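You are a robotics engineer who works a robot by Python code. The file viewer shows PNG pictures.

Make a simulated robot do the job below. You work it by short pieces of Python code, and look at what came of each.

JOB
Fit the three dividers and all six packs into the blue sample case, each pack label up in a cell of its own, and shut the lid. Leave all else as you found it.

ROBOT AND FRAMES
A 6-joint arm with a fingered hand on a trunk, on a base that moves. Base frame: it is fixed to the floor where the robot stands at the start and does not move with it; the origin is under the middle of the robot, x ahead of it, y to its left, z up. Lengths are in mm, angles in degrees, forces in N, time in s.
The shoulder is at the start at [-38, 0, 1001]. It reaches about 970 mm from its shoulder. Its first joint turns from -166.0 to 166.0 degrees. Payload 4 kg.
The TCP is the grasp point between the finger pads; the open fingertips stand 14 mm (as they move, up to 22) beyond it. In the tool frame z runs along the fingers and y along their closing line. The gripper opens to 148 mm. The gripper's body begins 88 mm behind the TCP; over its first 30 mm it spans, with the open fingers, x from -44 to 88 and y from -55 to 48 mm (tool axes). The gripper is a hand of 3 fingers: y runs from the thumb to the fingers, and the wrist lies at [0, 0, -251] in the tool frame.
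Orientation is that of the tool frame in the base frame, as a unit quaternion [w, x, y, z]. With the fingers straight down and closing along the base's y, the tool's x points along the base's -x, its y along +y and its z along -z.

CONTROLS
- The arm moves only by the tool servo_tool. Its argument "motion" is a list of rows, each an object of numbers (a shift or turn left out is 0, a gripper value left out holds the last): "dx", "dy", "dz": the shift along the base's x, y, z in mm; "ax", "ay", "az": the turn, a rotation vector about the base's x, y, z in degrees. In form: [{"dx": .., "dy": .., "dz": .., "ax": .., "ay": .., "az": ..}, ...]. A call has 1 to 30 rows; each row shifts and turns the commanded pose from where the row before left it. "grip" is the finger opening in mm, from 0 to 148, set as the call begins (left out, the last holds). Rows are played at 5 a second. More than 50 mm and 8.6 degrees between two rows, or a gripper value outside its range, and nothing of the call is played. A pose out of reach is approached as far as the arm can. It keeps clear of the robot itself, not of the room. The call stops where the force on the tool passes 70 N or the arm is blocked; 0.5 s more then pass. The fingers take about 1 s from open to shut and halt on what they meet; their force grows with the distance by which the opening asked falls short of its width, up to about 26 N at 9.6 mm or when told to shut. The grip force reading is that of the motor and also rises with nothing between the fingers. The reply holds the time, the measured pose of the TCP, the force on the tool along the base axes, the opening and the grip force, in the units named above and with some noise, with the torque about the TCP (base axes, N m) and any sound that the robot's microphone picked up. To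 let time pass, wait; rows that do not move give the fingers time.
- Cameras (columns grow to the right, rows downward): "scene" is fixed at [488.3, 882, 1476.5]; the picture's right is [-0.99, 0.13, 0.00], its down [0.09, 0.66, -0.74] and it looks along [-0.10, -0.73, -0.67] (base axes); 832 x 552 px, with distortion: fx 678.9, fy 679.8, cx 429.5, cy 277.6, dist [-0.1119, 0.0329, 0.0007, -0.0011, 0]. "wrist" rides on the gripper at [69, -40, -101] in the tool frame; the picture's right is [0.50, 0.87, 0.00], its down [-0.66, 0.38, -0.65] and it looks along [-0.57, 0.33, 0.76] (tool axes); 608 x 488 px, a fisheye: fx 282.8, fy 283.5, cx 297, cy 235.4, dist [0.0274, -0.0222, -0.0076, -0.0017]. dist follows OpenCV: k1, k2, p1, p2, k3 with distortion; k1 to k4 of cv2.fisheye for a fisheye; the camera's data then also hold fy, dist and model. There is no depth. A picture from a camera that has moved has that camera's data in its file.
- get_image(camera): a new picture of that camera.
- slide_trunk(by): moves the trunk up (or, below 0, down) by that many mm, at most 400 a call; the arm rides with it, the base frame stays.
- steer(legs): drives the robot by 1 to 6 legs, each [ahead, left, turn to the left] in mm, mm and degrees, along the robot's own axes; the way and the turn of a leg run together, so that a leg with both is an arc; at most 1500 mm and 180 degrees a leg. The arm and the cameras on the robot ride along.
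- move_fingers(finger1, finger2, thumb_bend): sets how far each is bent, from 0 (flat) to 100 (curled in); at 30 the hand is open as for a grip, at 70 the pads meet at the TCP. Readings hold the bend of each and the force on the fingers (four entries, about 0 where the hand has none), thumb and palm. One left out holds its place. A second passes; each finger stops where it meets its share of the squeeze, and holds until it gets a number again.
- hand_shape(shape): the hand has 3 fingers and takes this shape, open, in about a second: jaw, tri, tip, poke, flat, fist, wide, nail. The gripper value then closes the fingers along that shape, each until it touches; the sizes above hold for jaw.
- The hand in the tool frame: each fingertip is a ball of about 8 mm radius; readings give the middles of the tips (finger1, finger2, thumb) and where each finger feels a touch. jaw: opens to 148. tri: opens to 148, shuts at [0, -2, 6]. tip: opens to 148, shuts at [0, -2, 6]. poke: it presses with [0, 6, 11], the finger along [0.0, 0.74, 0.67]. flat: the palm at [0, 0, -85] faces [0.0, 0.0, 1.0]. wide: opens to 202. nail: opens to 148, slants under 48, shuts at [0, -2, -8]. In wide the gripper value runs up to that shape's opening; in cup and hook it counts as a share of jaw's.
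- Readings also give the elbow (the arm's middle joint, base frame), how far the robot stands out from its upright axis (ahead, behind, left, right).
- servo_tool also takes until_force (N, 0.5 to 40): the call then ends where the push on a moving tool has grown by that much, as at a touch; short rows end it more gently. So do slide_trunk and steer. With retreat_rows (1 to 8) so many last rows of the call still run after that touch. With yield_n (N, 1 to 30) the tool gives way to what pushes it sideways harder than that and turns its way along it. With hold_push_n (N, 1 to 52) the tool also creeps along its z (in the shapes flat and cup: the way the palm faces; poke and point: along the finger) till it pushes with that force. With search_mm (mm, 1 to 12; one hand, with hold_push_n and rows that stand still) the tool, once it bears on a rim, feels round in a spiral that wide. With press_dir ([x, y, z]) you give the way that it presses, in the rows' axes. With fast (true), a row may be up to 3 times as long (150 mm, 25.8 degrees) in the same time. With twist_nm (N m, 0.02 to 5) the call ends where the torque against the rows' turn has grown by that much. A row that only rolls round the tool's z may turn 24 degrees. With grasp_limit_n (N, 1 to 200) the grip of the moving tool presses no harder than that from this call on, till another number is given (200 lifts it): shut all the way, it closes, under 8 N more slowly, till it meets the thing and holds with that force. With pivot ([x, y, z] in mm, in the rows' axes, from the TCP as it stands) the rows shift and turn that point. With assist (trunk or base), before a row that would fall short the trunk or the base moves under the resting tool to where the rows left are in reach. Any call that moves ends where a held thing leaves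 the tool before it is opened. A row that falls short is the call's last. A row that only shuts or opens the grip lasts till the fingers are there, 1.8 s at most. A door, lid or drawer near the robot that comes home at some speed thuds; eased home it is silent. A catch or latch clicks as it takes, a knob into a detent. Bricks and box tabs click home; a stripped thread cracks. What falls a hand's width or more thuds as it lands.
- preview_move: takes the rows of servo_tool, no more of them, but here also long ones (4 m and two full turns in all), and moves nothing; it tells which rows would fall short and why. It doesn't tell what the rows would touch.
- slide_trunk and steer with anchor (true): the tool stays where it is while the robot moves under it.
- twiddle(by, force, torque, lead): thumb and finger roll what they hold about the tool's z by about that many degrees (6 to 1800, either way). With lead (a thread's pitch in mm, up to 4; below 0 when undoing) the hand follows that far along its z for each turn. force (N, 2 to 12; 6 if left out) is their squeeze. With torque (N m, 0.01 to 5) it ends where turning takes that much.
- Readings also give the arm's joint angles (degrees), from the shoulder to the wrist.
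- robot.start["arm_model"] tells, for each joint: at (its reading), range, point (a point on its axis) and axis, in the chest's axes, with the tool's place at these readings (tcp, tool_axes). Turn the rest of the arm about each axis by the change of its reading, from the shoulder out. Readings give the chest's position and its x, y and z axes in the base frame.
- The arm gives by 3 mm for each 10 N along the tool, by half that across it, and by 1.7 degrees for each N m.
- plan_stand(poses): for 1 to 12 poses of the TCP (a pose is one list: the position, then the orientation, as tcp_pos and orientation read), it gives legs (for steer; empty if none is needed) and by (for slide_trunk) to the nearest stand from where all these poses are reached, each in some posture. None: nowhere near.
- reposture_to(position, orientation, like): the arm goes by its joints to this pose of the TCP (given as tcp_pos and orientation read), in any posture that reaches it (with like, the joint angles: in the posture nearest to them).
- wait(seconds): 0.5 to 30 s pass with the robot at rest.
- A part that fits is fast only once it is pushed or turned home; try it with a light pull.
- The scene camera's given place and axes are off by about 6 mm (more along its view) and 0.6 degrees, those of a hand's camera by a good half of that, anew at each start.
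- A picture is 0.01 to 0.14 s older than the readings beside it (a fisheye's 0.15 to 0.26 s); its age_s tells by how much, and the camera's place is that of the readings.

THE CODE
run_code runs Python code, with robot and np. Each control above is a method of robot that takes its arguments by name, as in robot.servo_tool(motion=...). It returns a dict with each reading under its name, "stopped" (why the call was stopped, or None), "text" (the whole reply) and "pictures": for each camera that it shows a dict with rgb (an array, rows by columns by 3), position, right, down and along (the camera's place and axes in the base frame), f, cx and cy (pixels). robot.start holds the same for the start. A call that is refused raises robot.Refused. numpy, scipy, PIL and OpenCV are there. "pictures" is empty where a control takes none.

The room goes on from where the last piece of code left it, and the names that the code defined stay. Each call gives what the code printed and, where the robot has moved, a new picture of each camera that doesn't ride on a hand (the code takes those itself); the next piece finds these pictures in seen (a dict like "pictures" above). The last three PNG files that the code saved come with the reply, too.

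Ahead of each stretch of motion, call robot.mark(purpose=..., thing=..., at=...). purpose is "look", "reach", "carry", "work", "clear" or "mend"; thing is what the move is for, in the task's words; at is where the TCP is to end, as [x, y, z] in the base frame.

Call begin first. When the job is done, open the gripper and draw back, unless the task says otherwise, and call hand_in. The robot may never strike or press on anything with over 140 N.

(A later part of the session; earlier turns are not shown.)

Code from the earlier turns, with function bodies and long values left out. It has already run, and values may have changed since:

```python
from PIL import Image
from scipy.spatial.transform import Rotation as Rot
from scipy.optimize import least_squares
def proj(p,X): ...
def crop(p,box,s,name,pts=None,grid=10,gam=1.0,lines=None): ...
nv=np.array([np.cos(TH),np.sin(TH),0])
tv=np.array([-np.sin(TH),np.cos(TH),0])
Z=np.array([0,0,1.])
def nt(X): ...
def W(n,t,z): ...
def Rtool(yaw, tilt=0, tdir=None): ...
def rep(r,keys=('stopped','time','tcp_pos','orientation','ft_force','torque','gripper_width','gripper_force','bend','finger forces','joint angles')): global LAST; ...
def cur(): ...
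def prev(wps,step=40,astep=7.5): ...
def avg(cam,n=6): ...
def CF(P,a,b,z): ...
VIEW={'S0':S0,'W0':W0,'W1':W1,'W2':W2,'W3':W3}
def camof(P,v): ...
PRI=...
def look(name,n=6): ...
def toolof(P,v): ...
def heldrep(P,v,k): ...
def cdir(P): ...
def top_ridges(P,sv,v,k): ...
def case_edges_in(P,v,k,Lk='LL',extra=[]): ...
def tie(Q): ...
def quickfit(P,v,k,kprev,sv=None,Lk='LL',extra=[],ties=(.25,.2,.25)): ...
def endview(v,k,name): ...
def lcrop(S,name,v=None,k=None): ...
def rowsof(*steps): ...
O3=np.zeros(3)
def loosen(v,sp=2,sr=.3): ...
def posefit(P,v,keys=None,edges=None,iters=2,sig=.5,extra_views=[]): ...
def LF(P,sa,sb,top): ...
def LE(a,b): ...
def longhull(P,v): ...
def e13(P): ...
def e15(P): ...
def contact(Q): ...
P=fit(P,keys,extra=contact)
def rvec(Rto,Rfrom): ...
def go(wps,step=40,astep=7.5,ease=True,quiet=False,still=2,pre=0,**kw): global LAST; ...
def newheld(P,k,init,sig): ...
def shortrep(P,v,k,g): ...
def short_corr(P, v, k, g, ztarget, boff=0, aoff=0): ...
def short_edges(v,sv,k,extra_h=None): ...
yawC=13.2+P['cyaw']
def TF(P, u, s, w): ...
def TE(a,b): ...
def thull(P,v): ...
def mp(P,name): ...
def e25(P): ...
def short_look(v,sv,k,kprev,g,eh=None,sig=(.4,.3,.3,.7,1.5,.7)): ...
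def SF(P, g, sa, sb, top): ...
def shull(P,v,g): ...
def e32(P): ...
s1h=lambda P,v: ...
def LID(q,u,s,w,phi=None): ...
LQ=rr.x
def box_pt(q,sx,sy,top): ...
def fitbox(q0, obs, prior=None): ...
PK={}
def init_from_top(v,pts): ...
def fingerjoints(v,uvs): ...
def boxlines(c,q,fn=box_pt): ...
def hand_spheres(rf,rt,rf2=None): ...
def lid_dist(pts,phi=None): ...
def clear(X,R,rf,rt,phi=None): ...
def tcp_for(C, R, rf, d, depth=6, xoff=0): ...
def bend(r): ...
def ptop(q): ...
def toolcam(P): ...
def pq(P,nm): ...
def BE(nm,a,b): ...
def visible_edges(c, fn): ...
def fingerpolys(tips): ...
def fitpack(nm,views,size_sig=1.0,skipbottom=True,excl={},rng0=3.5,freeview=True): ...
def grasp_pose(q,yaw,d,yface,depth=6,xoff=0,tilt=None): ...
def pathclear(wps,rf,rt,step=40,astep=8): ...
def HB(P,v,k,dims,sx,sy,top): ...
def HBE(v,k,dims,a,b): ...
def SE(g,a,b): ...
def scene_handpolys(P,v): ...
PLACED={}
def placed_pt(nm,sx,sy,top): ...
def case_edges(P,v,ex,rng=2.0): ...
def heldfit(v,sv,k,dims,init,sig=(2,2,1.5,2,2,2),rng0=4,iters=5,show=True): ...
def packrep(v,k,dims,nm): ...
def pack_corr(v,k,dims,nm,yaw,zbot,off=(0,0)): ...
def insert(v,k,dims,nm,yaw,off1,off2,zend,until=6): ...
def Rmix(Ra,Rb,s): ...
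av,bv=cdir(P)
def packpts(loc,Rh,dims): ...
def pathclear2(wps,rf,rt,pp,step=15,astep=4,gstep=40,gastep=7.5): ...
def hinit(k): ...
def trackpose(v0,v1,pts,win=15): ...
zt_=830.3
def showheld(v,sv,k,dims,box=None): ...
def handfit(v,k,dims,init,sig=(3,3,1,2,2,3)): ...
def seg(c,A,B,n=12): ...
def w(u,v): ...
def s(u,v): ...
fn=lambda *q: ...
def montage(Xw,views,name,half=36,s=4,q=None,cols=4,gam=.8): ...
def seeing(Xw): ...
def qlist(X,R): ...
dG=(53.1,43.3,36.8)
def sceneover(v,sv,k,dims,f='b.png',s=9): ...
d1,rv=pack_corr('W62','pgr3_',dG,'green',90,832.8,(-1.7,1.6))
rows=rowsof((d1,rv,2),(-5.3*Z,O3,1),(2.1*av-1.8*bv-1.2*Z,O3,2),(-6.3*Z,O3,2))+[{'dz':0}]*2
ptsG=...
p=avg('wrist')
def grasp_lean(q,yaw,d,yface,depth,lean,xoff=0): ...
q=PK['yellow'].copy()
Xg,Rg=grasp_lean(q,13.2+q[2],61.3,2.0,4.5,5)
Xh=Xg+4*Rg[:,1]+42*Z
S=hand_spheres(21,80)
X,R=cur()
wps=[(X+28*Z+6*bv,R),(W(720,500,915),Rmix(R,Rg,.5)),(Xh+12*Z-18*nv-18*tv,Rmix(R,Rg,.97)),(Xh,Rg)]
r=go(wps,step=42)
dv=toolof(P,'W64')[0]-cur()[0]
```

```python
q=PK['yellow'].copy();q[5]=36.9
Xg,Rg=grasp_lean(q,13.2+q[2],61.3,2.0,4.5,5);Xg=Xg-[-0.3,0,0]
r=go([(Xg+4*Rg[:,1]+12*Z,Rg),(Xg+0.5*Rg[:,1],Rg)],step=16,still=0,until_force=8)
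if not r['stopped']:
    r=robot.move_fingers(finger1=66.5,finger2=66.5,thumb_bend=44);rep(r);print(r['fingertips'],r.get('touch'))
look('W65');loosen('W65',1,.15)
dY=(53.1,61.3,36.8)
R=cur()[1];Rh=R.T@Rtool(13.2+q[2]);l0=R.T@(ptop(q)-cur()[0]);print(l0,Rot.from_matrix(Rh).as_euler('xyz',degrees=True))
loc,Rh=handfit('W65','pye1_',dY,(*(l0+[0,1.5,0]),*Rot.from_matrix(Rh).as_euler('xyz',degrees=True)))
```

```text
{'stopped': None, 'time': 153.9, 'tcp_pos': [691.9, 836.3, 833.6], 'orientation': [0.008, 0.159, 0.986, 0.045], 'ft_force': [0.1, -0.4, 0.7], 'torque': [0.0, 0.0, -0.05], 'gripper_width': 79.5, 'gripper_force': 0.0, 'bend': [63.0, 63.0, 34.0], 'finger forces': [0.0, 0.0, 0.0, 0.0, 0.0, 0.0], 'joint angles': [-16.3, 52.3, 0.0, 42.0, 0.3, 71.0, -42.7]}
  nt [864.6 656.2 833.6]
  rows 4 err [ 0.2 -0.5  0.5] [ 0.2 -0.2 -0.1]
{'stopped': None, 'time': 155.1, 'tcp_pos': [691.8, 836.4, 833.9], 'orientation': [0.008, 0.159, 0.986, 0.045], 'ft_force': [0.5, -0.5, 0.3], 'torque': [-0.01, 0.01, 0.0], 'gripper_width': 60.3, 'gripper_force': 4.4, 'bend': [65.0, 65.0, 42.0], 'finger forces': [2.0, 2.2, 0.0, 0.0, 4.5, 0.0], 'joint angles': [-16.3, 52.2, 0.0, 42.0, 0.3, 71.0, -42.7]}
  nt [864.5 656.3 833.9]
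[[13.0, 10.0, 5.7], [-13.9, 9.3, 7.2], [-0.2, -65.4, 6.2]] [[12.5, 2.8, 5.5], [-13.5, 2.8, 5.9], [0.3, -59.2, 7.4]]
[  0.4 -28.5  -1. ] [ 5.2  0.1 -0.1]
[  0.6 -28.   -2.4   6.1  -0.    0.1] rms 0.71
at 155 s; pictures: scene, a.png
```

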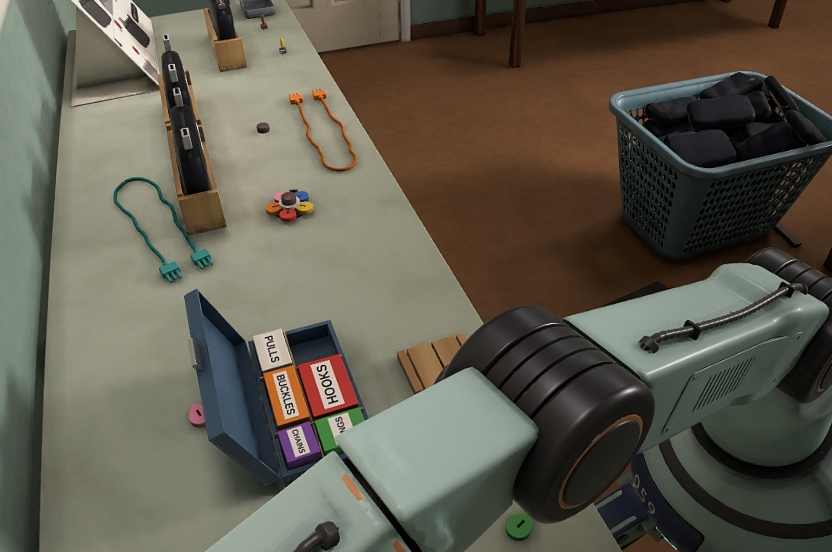

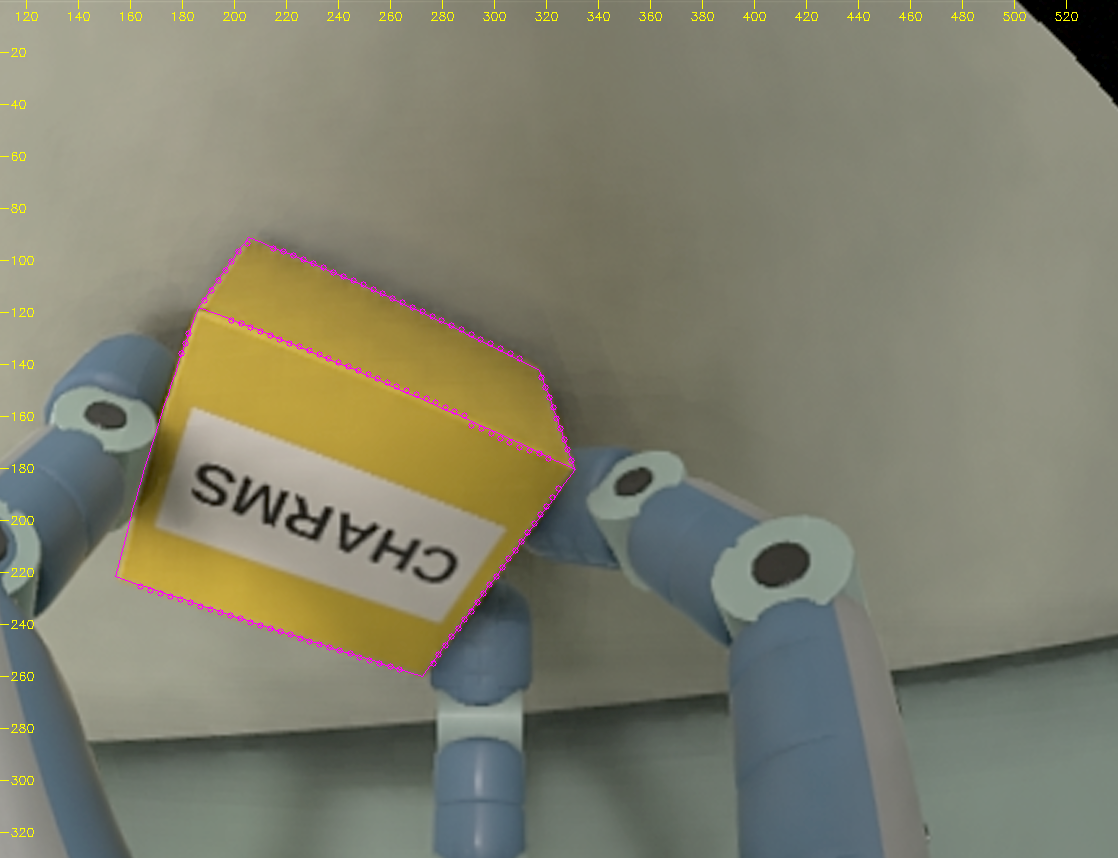

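```python
pp=packpts(loc,Rh,dY);X,R=cur()
Rp=Rtool(yawC+90)@Rh.T;Xp=CF(P,-21.05-2,-67.4-2,842+36.8)-Rp@loc;print(nt(Xp),clear(Xp,Rp,15,66))
wps=[(X+36*Z-6*nv-4*tv,R),(W(735,560,915),Rmix(R,Rp,.3)),(W(625,380,915),Rmix(R,Rp,.7)),(Xp+18*Z+25*bv-2*av,Rmix(R,Rp,.98)),(Xp,Rp)]
pathclear2(wps,15,66,pp,gstep=42);prev(wps,42)
robot.mark(purpose='carry',thing='yellow pack (CHARMS)',at=(Xp-22*Z).tolist())
r=go(wps,step=42,pre=1)
look('W66');loosen('W66',1.5,.2);VIEW['S66']=avg('scene')
handfit('W66','pye2_',dY,hinit('pye1_'),sig=(1.5,2,1.5,3,2,2))
heldfit('W66',None,'pye3_',dY,hinit('pye2_'),sig=(1,1,1,1.5,1.5,1))
packrep('W66','pye3_',dY,'yellow');print(pack_corr('W66','pye3_',dY,'yellow',90,833.5))
sceneover('W66','S66','pye3_',dY)
```

```text
[613.  182.  879.4] (67.3, [-41.0, 23.0, -35.0])
hand 64.2 [271.3, 263.0, 244.4, 215.9, 185.1, 155.1, 127.8, 103.3, 86.2, 80.9, 81.7, 66.4, 65.3, 67.7, 68.3, 67.7] 
pack 57.3 [291.7, 282.2, 261.3, 229.6, 195.1, 163.8, 133.5, 102.4, 75.8, 60.9, 61.8, 63.1, 69.6, 70.0, 67.0, 61.5]
every row is in reach
fingertips at the last pose, as now bent (base frame): [[541.0, 324.0, 873.0], [567.0, 331.0, 872.0], [572.0, 255.0, 865.0]]
{'stopped': None, 'time': 159.1, 'tcp_pos': [557.5, 315.4, 878.1], 'orientation': [-0.007, -0.123, 0.991, 0.05], 'ft_force': [0.5, 0.6, 0.0], 'torque': [-0.03, -0.03, 0.01], 'gripper_width': 58.5, 'gripper_force': 11.4, 'bend': [65.0, 64.0, 43.0], 'finger forces': [7.4, 3.8, 0.0, 0.0, 11.1, 0.1], 'joint angles': [36.5, 21.3, 0.0, 96.2, 13.4, 57.6, -134.7]}
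  nt [614.8 179.8 878.1]
  rows 19 err [ 2.2 -1.7 -1.3] [-0.3  0.   0.1]
[ -0.3 -26.1  -3.2  10.2   1.6   1. ] rms 0.96
{'W66d0': -0.61, 'W66d1': -0.43, 'W66d2': -0.49, 'W66d3': 0.02, 'W66d4': -0.05, 'W66d5': 0.03, 'pye3_x': -0.28, 'pye3_y': -26.09, 'pye3_z': -3.21, 'pye3_r': 10.29, 'pye3_p': 1.56, 'pye3_w': 0.99} rms 0.84
gaps front/back/right/left [ 1.   1.6 -4.1  6.8] bottom z [844.8 839.9 846.3 841.4] top-bot [ 1.   2.9 36.7] top z 879.8
(array([-1.6,  2.2, -7.4]), array([ 4.8, -0.5,  0.6]))
at 159 s; pictures: scene, a.png, b.png
```

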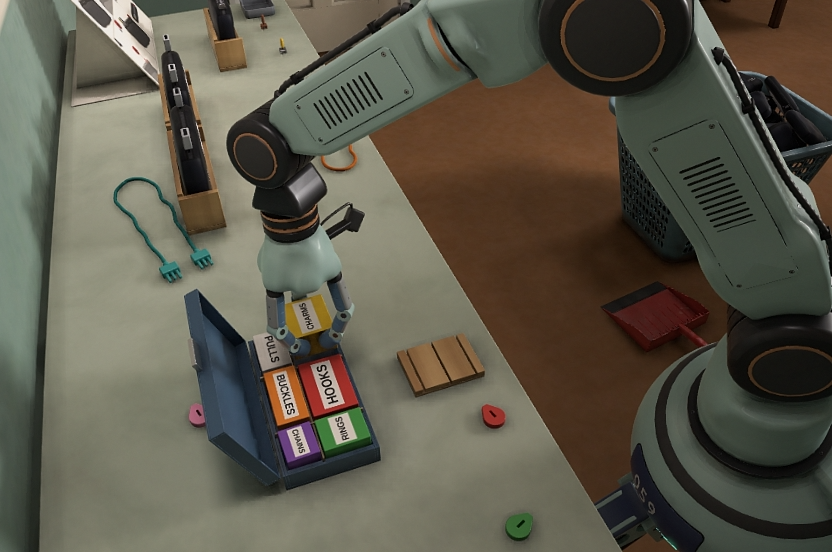

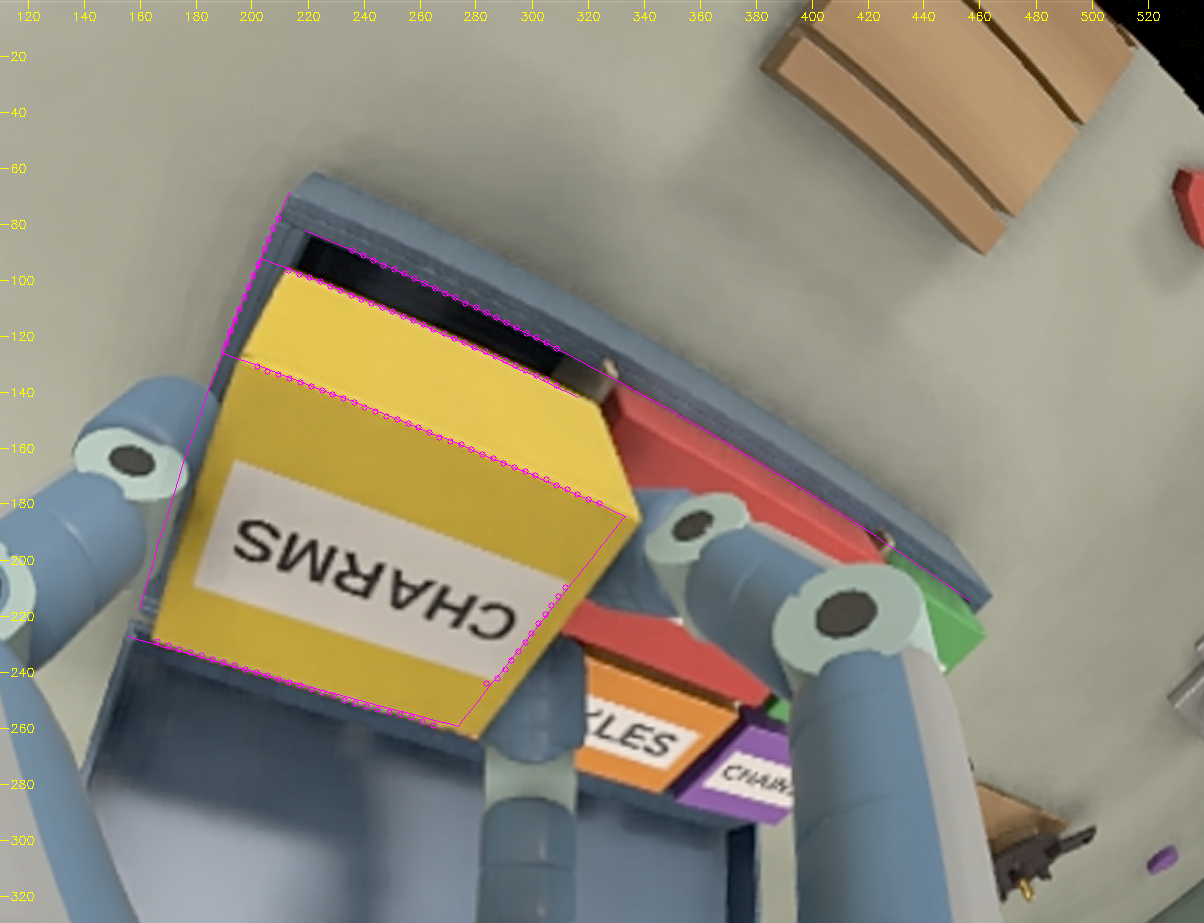

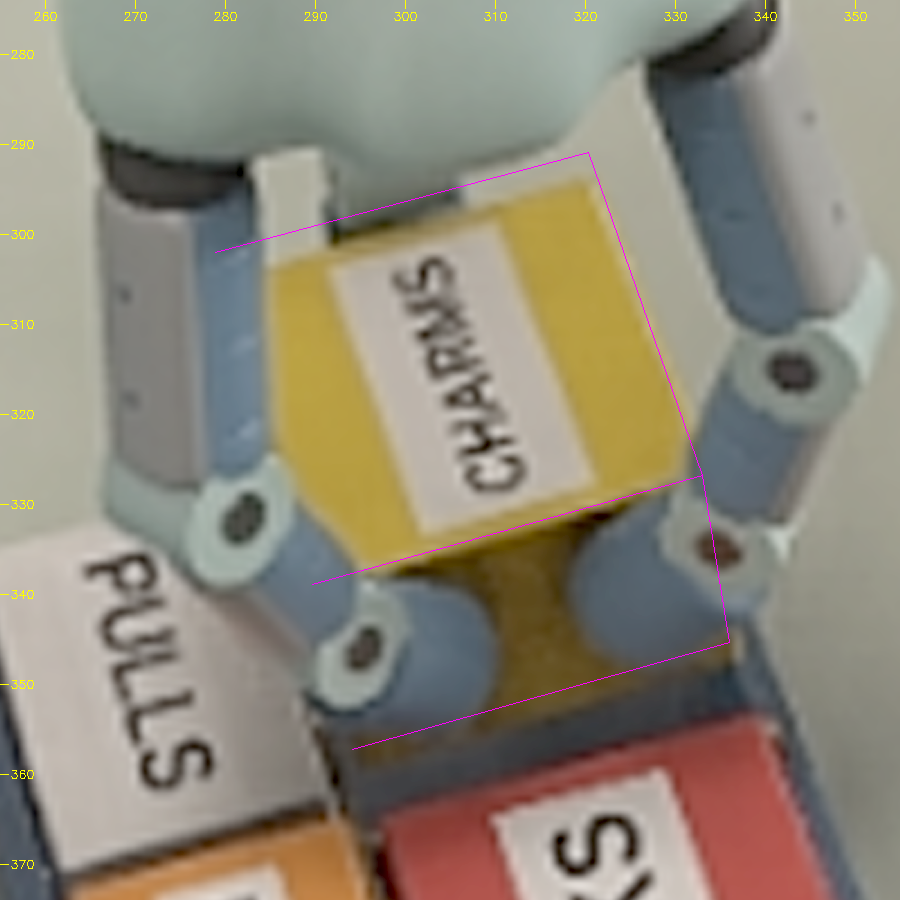

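```python
def cornerfit(v,k,dims,init,obs):
    newheld(P,k,init,(5,5,2,5,5,5));keys=[k+a for a in 'xyzrpw'];c=camof(P,v)
    def res(x):
        Q=dict(P);Q.update(zip(keys,x));return np.r_[np.concatenate([(proj(c,HB(Q,v,k,dims,*cn))-uv)/.6 for cn,uv in obs]),[(Q[q]-PRI[q][0])/PRI[q][1] for q in keys]]
    r=least_squares(res,[P[q] for q in keys]);P.update(zip(keys,r.x));print(r.x.round(1),np.sqrt(np.mean(r.fun**2)).round(2))
cornerfit('W66','pye2_',dY,hinit('pye1_'),[((1,-1,1),(196.3,127.3)),((1,1,1),(339,185)),((-1,1,1),(281.3,263.8)),((-1,-1,1),(164.3,230)),((1,-1,0),(212.7,96.2)),((1,1,0),(323.8,144))])
for i in range(6): P[f'W66d{i}']=0
heldfit('W66',None,'pye3_',dY,hinit('pye2_'),sig=(1,1,1,1.5,1.5,1),rng0=2)
packrep('W66','pye3_',dY,'yellow');print(pack_corr('W66','pye3_',dY,'yellow',90,833.5))
sceneover('W66','S66','pye3_',dY)
```

```text
[  0.  -22.8  -2.6   7.5   0.5  -0.8] 1.11
{'W66d0': -0.63, 'W66d1': -0.43, 'W66d2': -0.5, 'W66d3': 0.02, 'W66d4': -0.04, 'W66d5': 0.02, 'pye3_x': -0.39, 'pye3_y': -22.99, 'pye3_z': -2.51, 'pye3_r': 7.61, 'pye3_p': 1.58, 'pye3_w': -0.47} rms 0.66
gaps front/back/right/left [1.1 1.2 0.6 1.8] bottom z [843.  840.9 844.3 842.3] top-bot [ 0.9  1.2 36.8] top z 879.4
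(array([-0.4, -0.7, -8.3]), array([ 2.2, -0.9, -0.8]))
at 159 s; pictures: a.png, b.png
```

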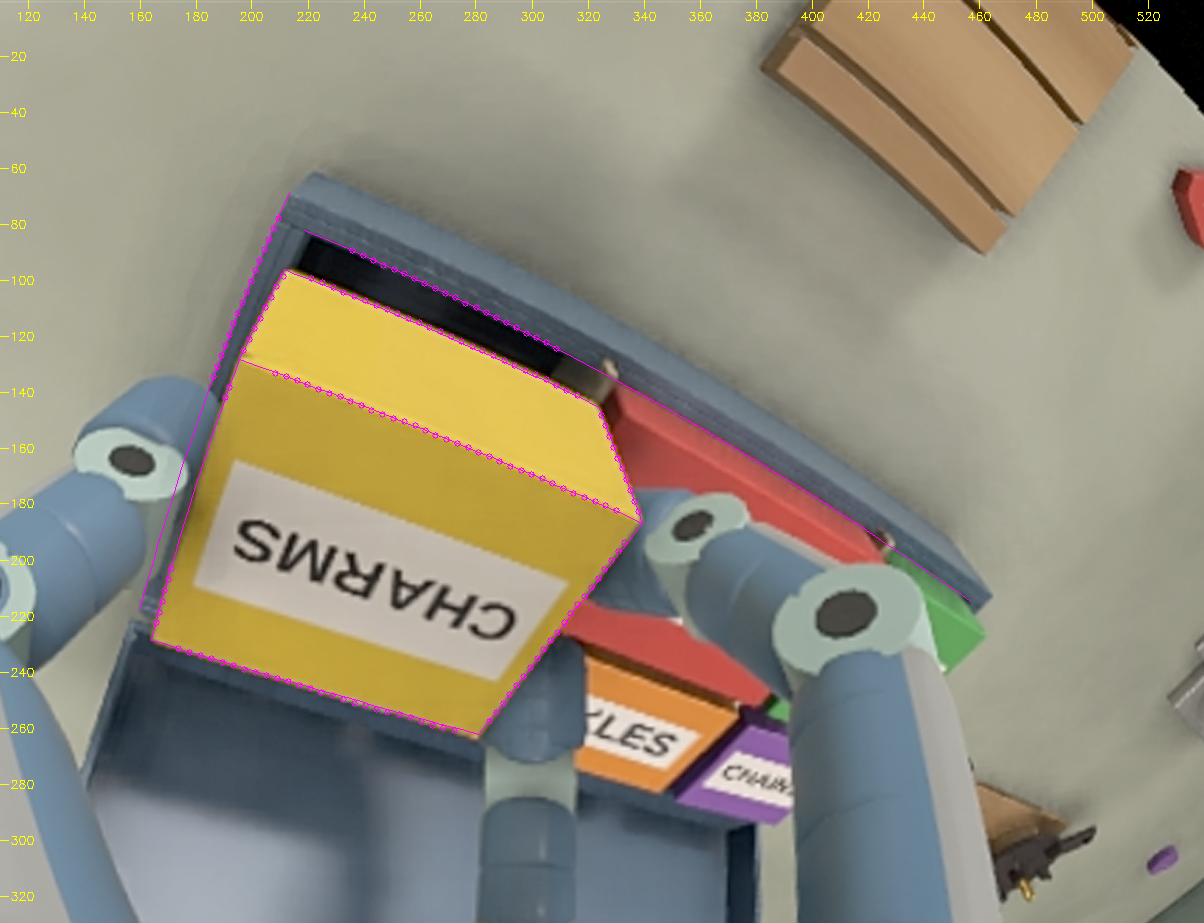

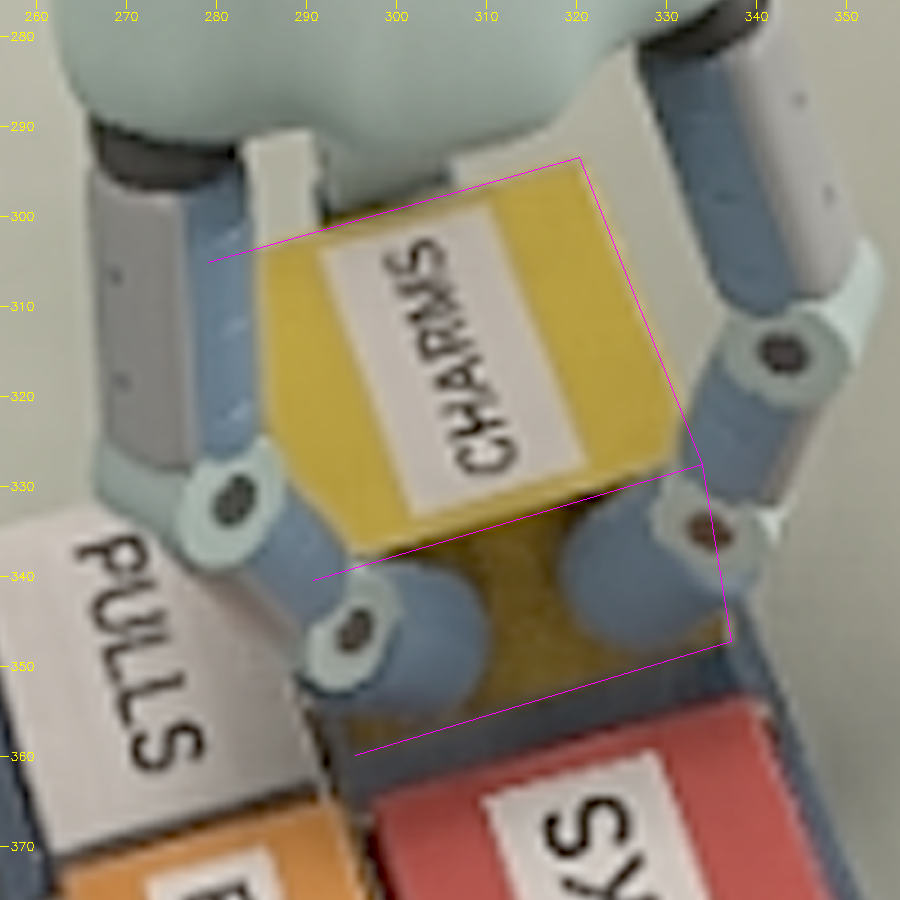

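```python
d1,rv=pack_corr('W66','pye3_',dY,'yellow',90,832.8,(-1.7,-1.4))
rows=rowsof((d1,rv*[1,.7,1],2),(-5.3*Z,O3,1),(2.1*av+1.9*bv-1.2*Z,O3,2),(-5.3*Z,O3,2))+[{'dz':0}]*2
r=robot.servo_tool(motion=rows,until_force=4);rep(r);print(r.get('touch'))
look('W67');loosen('W67',1,.15);VIEW['S67']=avg('scene')
ptsY=[mp(P,'ot_FR'),mp(P,'it_FR'),CF(P,-53,P['gb2'],zt_),CF(P,-53,P['gb1'],zt_),placed_pt('green',-1,1,1),placed_pt('orange',1,1,1),placed_pt('red',1,1,1)]
trackpose('W66','W67',ptsY);packrep('W67','pye3_',dY,'yellow');sceneover('W67','S67','pye3_',dY)
crop(VIEW['W67'],(110,0,540,330),2.6,'a.png',grid=20)
```

```text
{'stopped': None, 'time': 161.4, 'tcp_pos': [557.6, 316.4, 858.4], 'orientation': [0.003, -0.118, 0.991, 0.067], 'ft_force': [0.4, -1.9, 1.2], 'torque': [0.03, 0.03, -0.01], 'gripper_width': 58.4, 'gripper_force': 10.7, 'bend': [65.0, 64.0, 44.0], 'finger forces': [7.7, 4.1, 0.0, 0.0, 10.9, 0.0], 'joint angles': [37.4, 23.0, 0.0, 97.6, 16.8, 55.2, -137.5]}
  nt [615.1 180.7 858.4]
[[13.0, 7.9, 6.6], [-13.7, 7.1, 6.0], [-0.3, -55.0, 5.4]]
[[213.3  68.6   1.3  -1.3  -0.1   0.3   1. ]
 [218.7  82.1   1.    0.    0.1  -1.1   1. ]
 [429.4 192.6  -0.8  -4.2   0.9   2.7   1. ]
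 [330.2 131.8   0.8  -1.5  -0.3   0.1   1. ]
 [461.3 225.9   0.1  -1.7  -0.    0.2   1. ]
 [345.3 283.    0.9  -0.7  -0.3  -0.5   1. ]
 [378.  251.4   0.1  -1.2   0.3  -0.2   1. ]]
[-1.1  0.5 -1.   0.  -0.   0.2]
gaps front/back/right/left [ 1.1  2.   3.2 -0.1] bottom z [820.4 820.5 820.7 820.8] top-bot [ 0.2 -0.1 36.8] top z 857.4
at 161 s; pictures: scene, b.png, a.png
```

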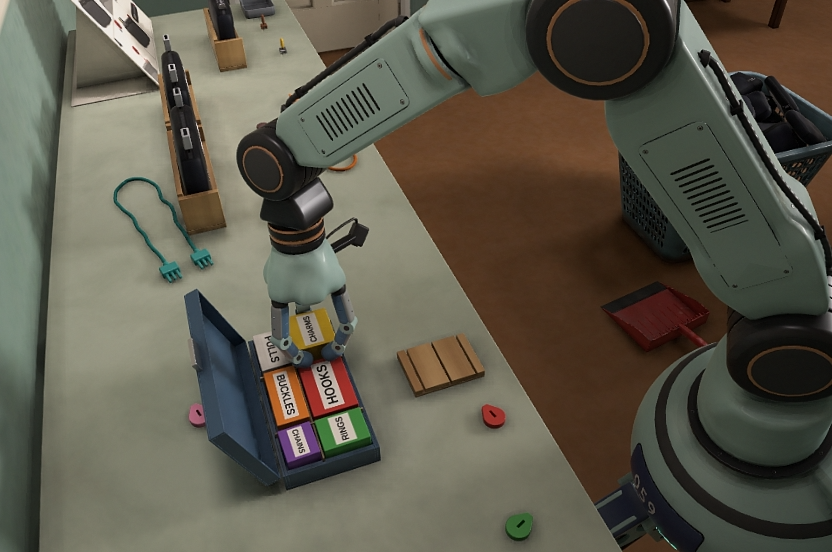

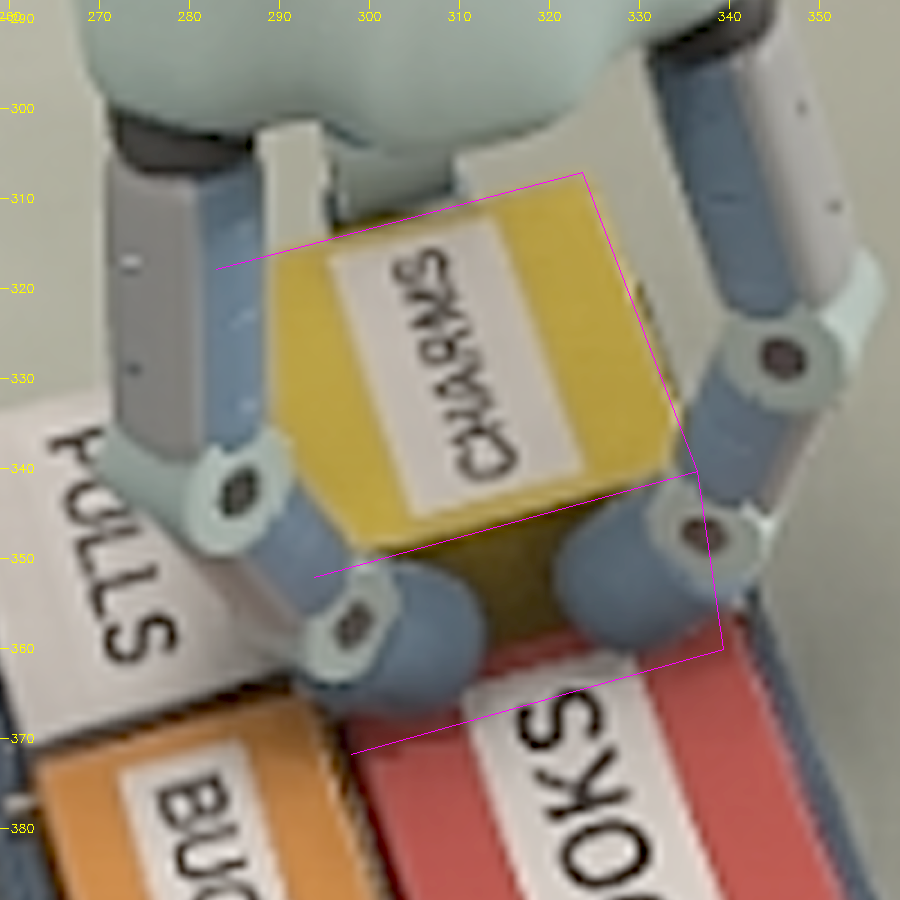

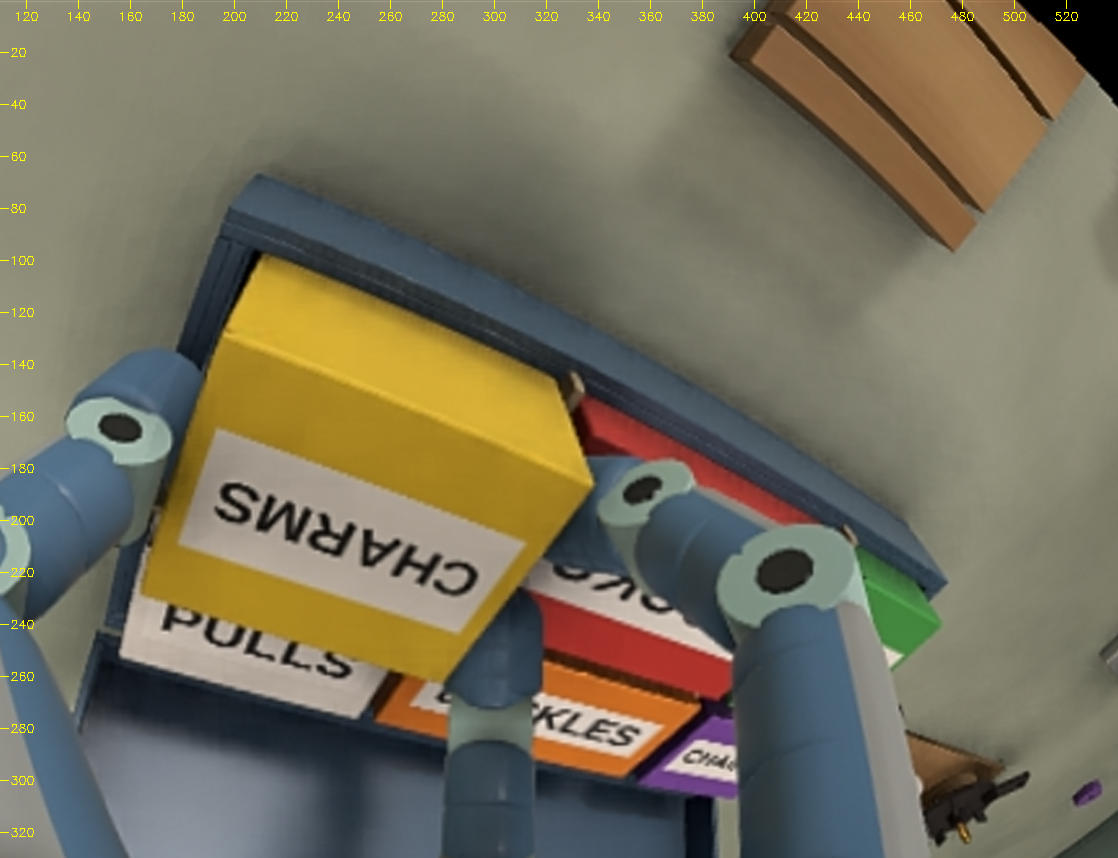

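```python
X,R=cur()
robot.mark(purpose='clear',thing='yellow pack (CHARMS)',at=(X+[0,0,40]).tolist())
r=robot.move_fingers(finger1=57,finger2=57,thumb_bend=36);rep(r);print(r.get('touch'),r['fingertips'])
PLACED['yellow']=(-21.05,-67.4,53.1,61.3,36.8)
look('W68');loosen('W68',1,.15);VIEW['S68']=avg('scene')
crop(VIEW['W68'],(0,0,608,488),1.9,'a.png',grid=50)
crop(VIEW['S68'],(170,270,400,500),4.5,'b.png',grid=20,gam=.8)
print(LQ)
print(seeing(CF(P,110,0,935)))
```

```text
{'stopped': None, 'time': 162.7, 'tcp_pos': [557.7, 316.7, 858.2], 'orientation': [0.004, -0.118, 0.991, 0.067], 'ft_force': [0.3, -0.1, -0.5], 'torque': [0.0, 0.02, -0.03], 'gripper_width': 81.2, 'gripper_force': 0.1, 'bend': [56.0, 56.0, 37.0], 'finger forces': [0.0, 0.0, 0.0, 0.0, 0.0, 0.0], 'joint angles': [37.3, 23.0, 0.0, 97.6, 16.8, 55.1, -137.5]}
  nt [615.3 181.  858.2]
None [[28.4, 16.2, 5.7], [-28.8, 16.8, 6.1], [-0.2, -74.3, 6.6]]
[ 58.  824.5 109.9 112.   17.  212.9]
[('W1', [81.0, 307.0]), ('W3', [541.0, 366.0]), ('W43', [584.0, 214.0]), ('W45', [467.0, 341.0]), ('W46', [468.0, 360.0]), ('W57', [51.0, 321.0]), ('W58', [41.0, 335.0]), ('W59', [41.0, 335.0]), ('W62', [68.0, 368.0])]
at 163 s; pictures: scene, a.png, b.png
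```

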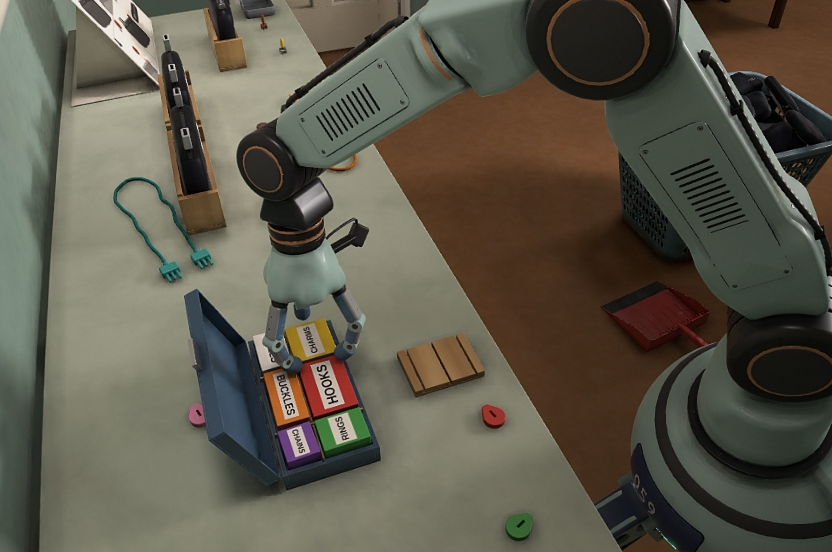

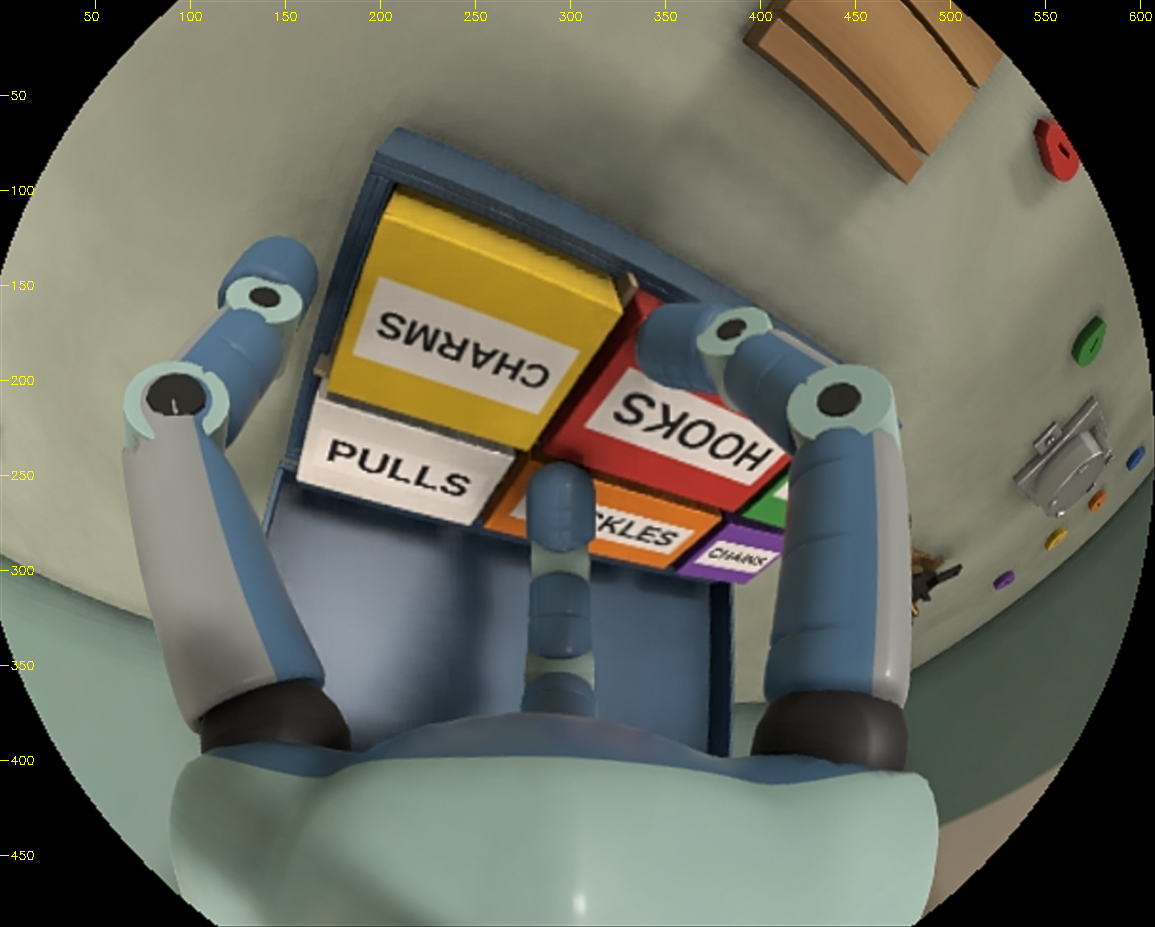

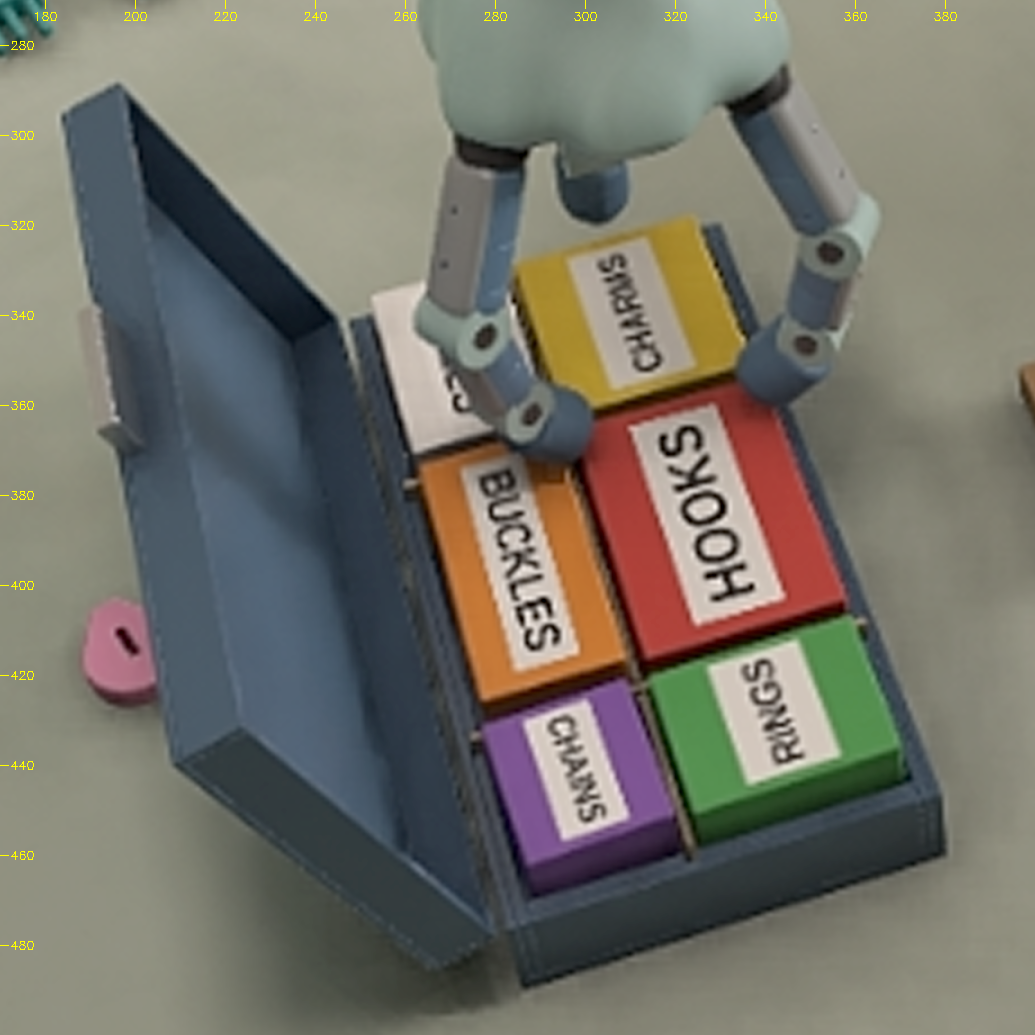

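```python
def LP(u,s,b,phi=None):
    ph=np.radians(LQ[2] if phi is None else phi);az=np.array(LQ[:2])+u*np.array([-np.cos(ph),np.sin(ph)])+s*np.array([np.sin(ph),np.cos(ph)])
    return CF(P,az[0],b,az[1])
def lidlines(c,phi=None,tab=(112,124,9,15,-20,20)):
    L=[]
    def box(u0,u1,s0,s1,b0,b1):
        C=[(u,s,b) for u in(u0,u1) for s in(s0,s1) for b in(b0,b1)]
        for i in range(8):
            for j in range(i):
                if sum(x!=y for x,y in zip(C[i],C[j]))==1: L.append(seg(c,LP(*C[i],phi),LP(*C[j],phi),16))
    box(0,112,0,17,-106.5,106.5);box(*tab);return L
T=[]
for v,h in (('W43',40),('W45',40),('W59',40),('W57',40),('S68',25),('W3',30)):
    c=camof(P,v if v[0]=='W' else 'S0');u=proj(c,LP(117,12,0))
    crop(VIEW[v],(int(u[0])-h,int(u[1])-h,int(u[0])+h,int(u[1])+h),240/h,'t.png',lines=lidlines(c),gam=.8);T.append(np.array(Image.open('t.png')))
Image.fromarray(np.vstack([np.hstack(T[:3]),np.hstack(T[3:])])).save('a.png')
for i in range(6): P[f'W68d{i}']=P[f'W67d{i}']
Xv,Rv=toolof(P,'W68');tips=np.array([[28.4,16.4,6],[-28.4,16.4,6],[0,-75,6]])
def circ(c,C,r):
    d=C-c['position'];d/=np.linalg.norm(d);e1=np.cross(d,[0,0,1.]);e1/=np.linalg.norm(e1);e2=np.cross(d,e1)
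    return proj(c,np.array([C+r*(e1*np.cos(a)+e2*np.sin(a)) for a in np.linspace(0,6.29,40)]))
cs=camof(P,'S0');cw=camof(P,'W68')
crop(VIEW['S68'],(270,295,370,385),10,'b.png',lines=[circ(cs,Xv+Rv@t,8) for t in tips],gam=.7)
crop(VIEW['W68'],(100,110,420,310),3.5,'c.png',lines=[circ(cw,Xv+Rv@t,8) for t in tips],gam=.7,grid=20)
```

```text
at 163 s; pictures: a.png, b.png, c.png
```

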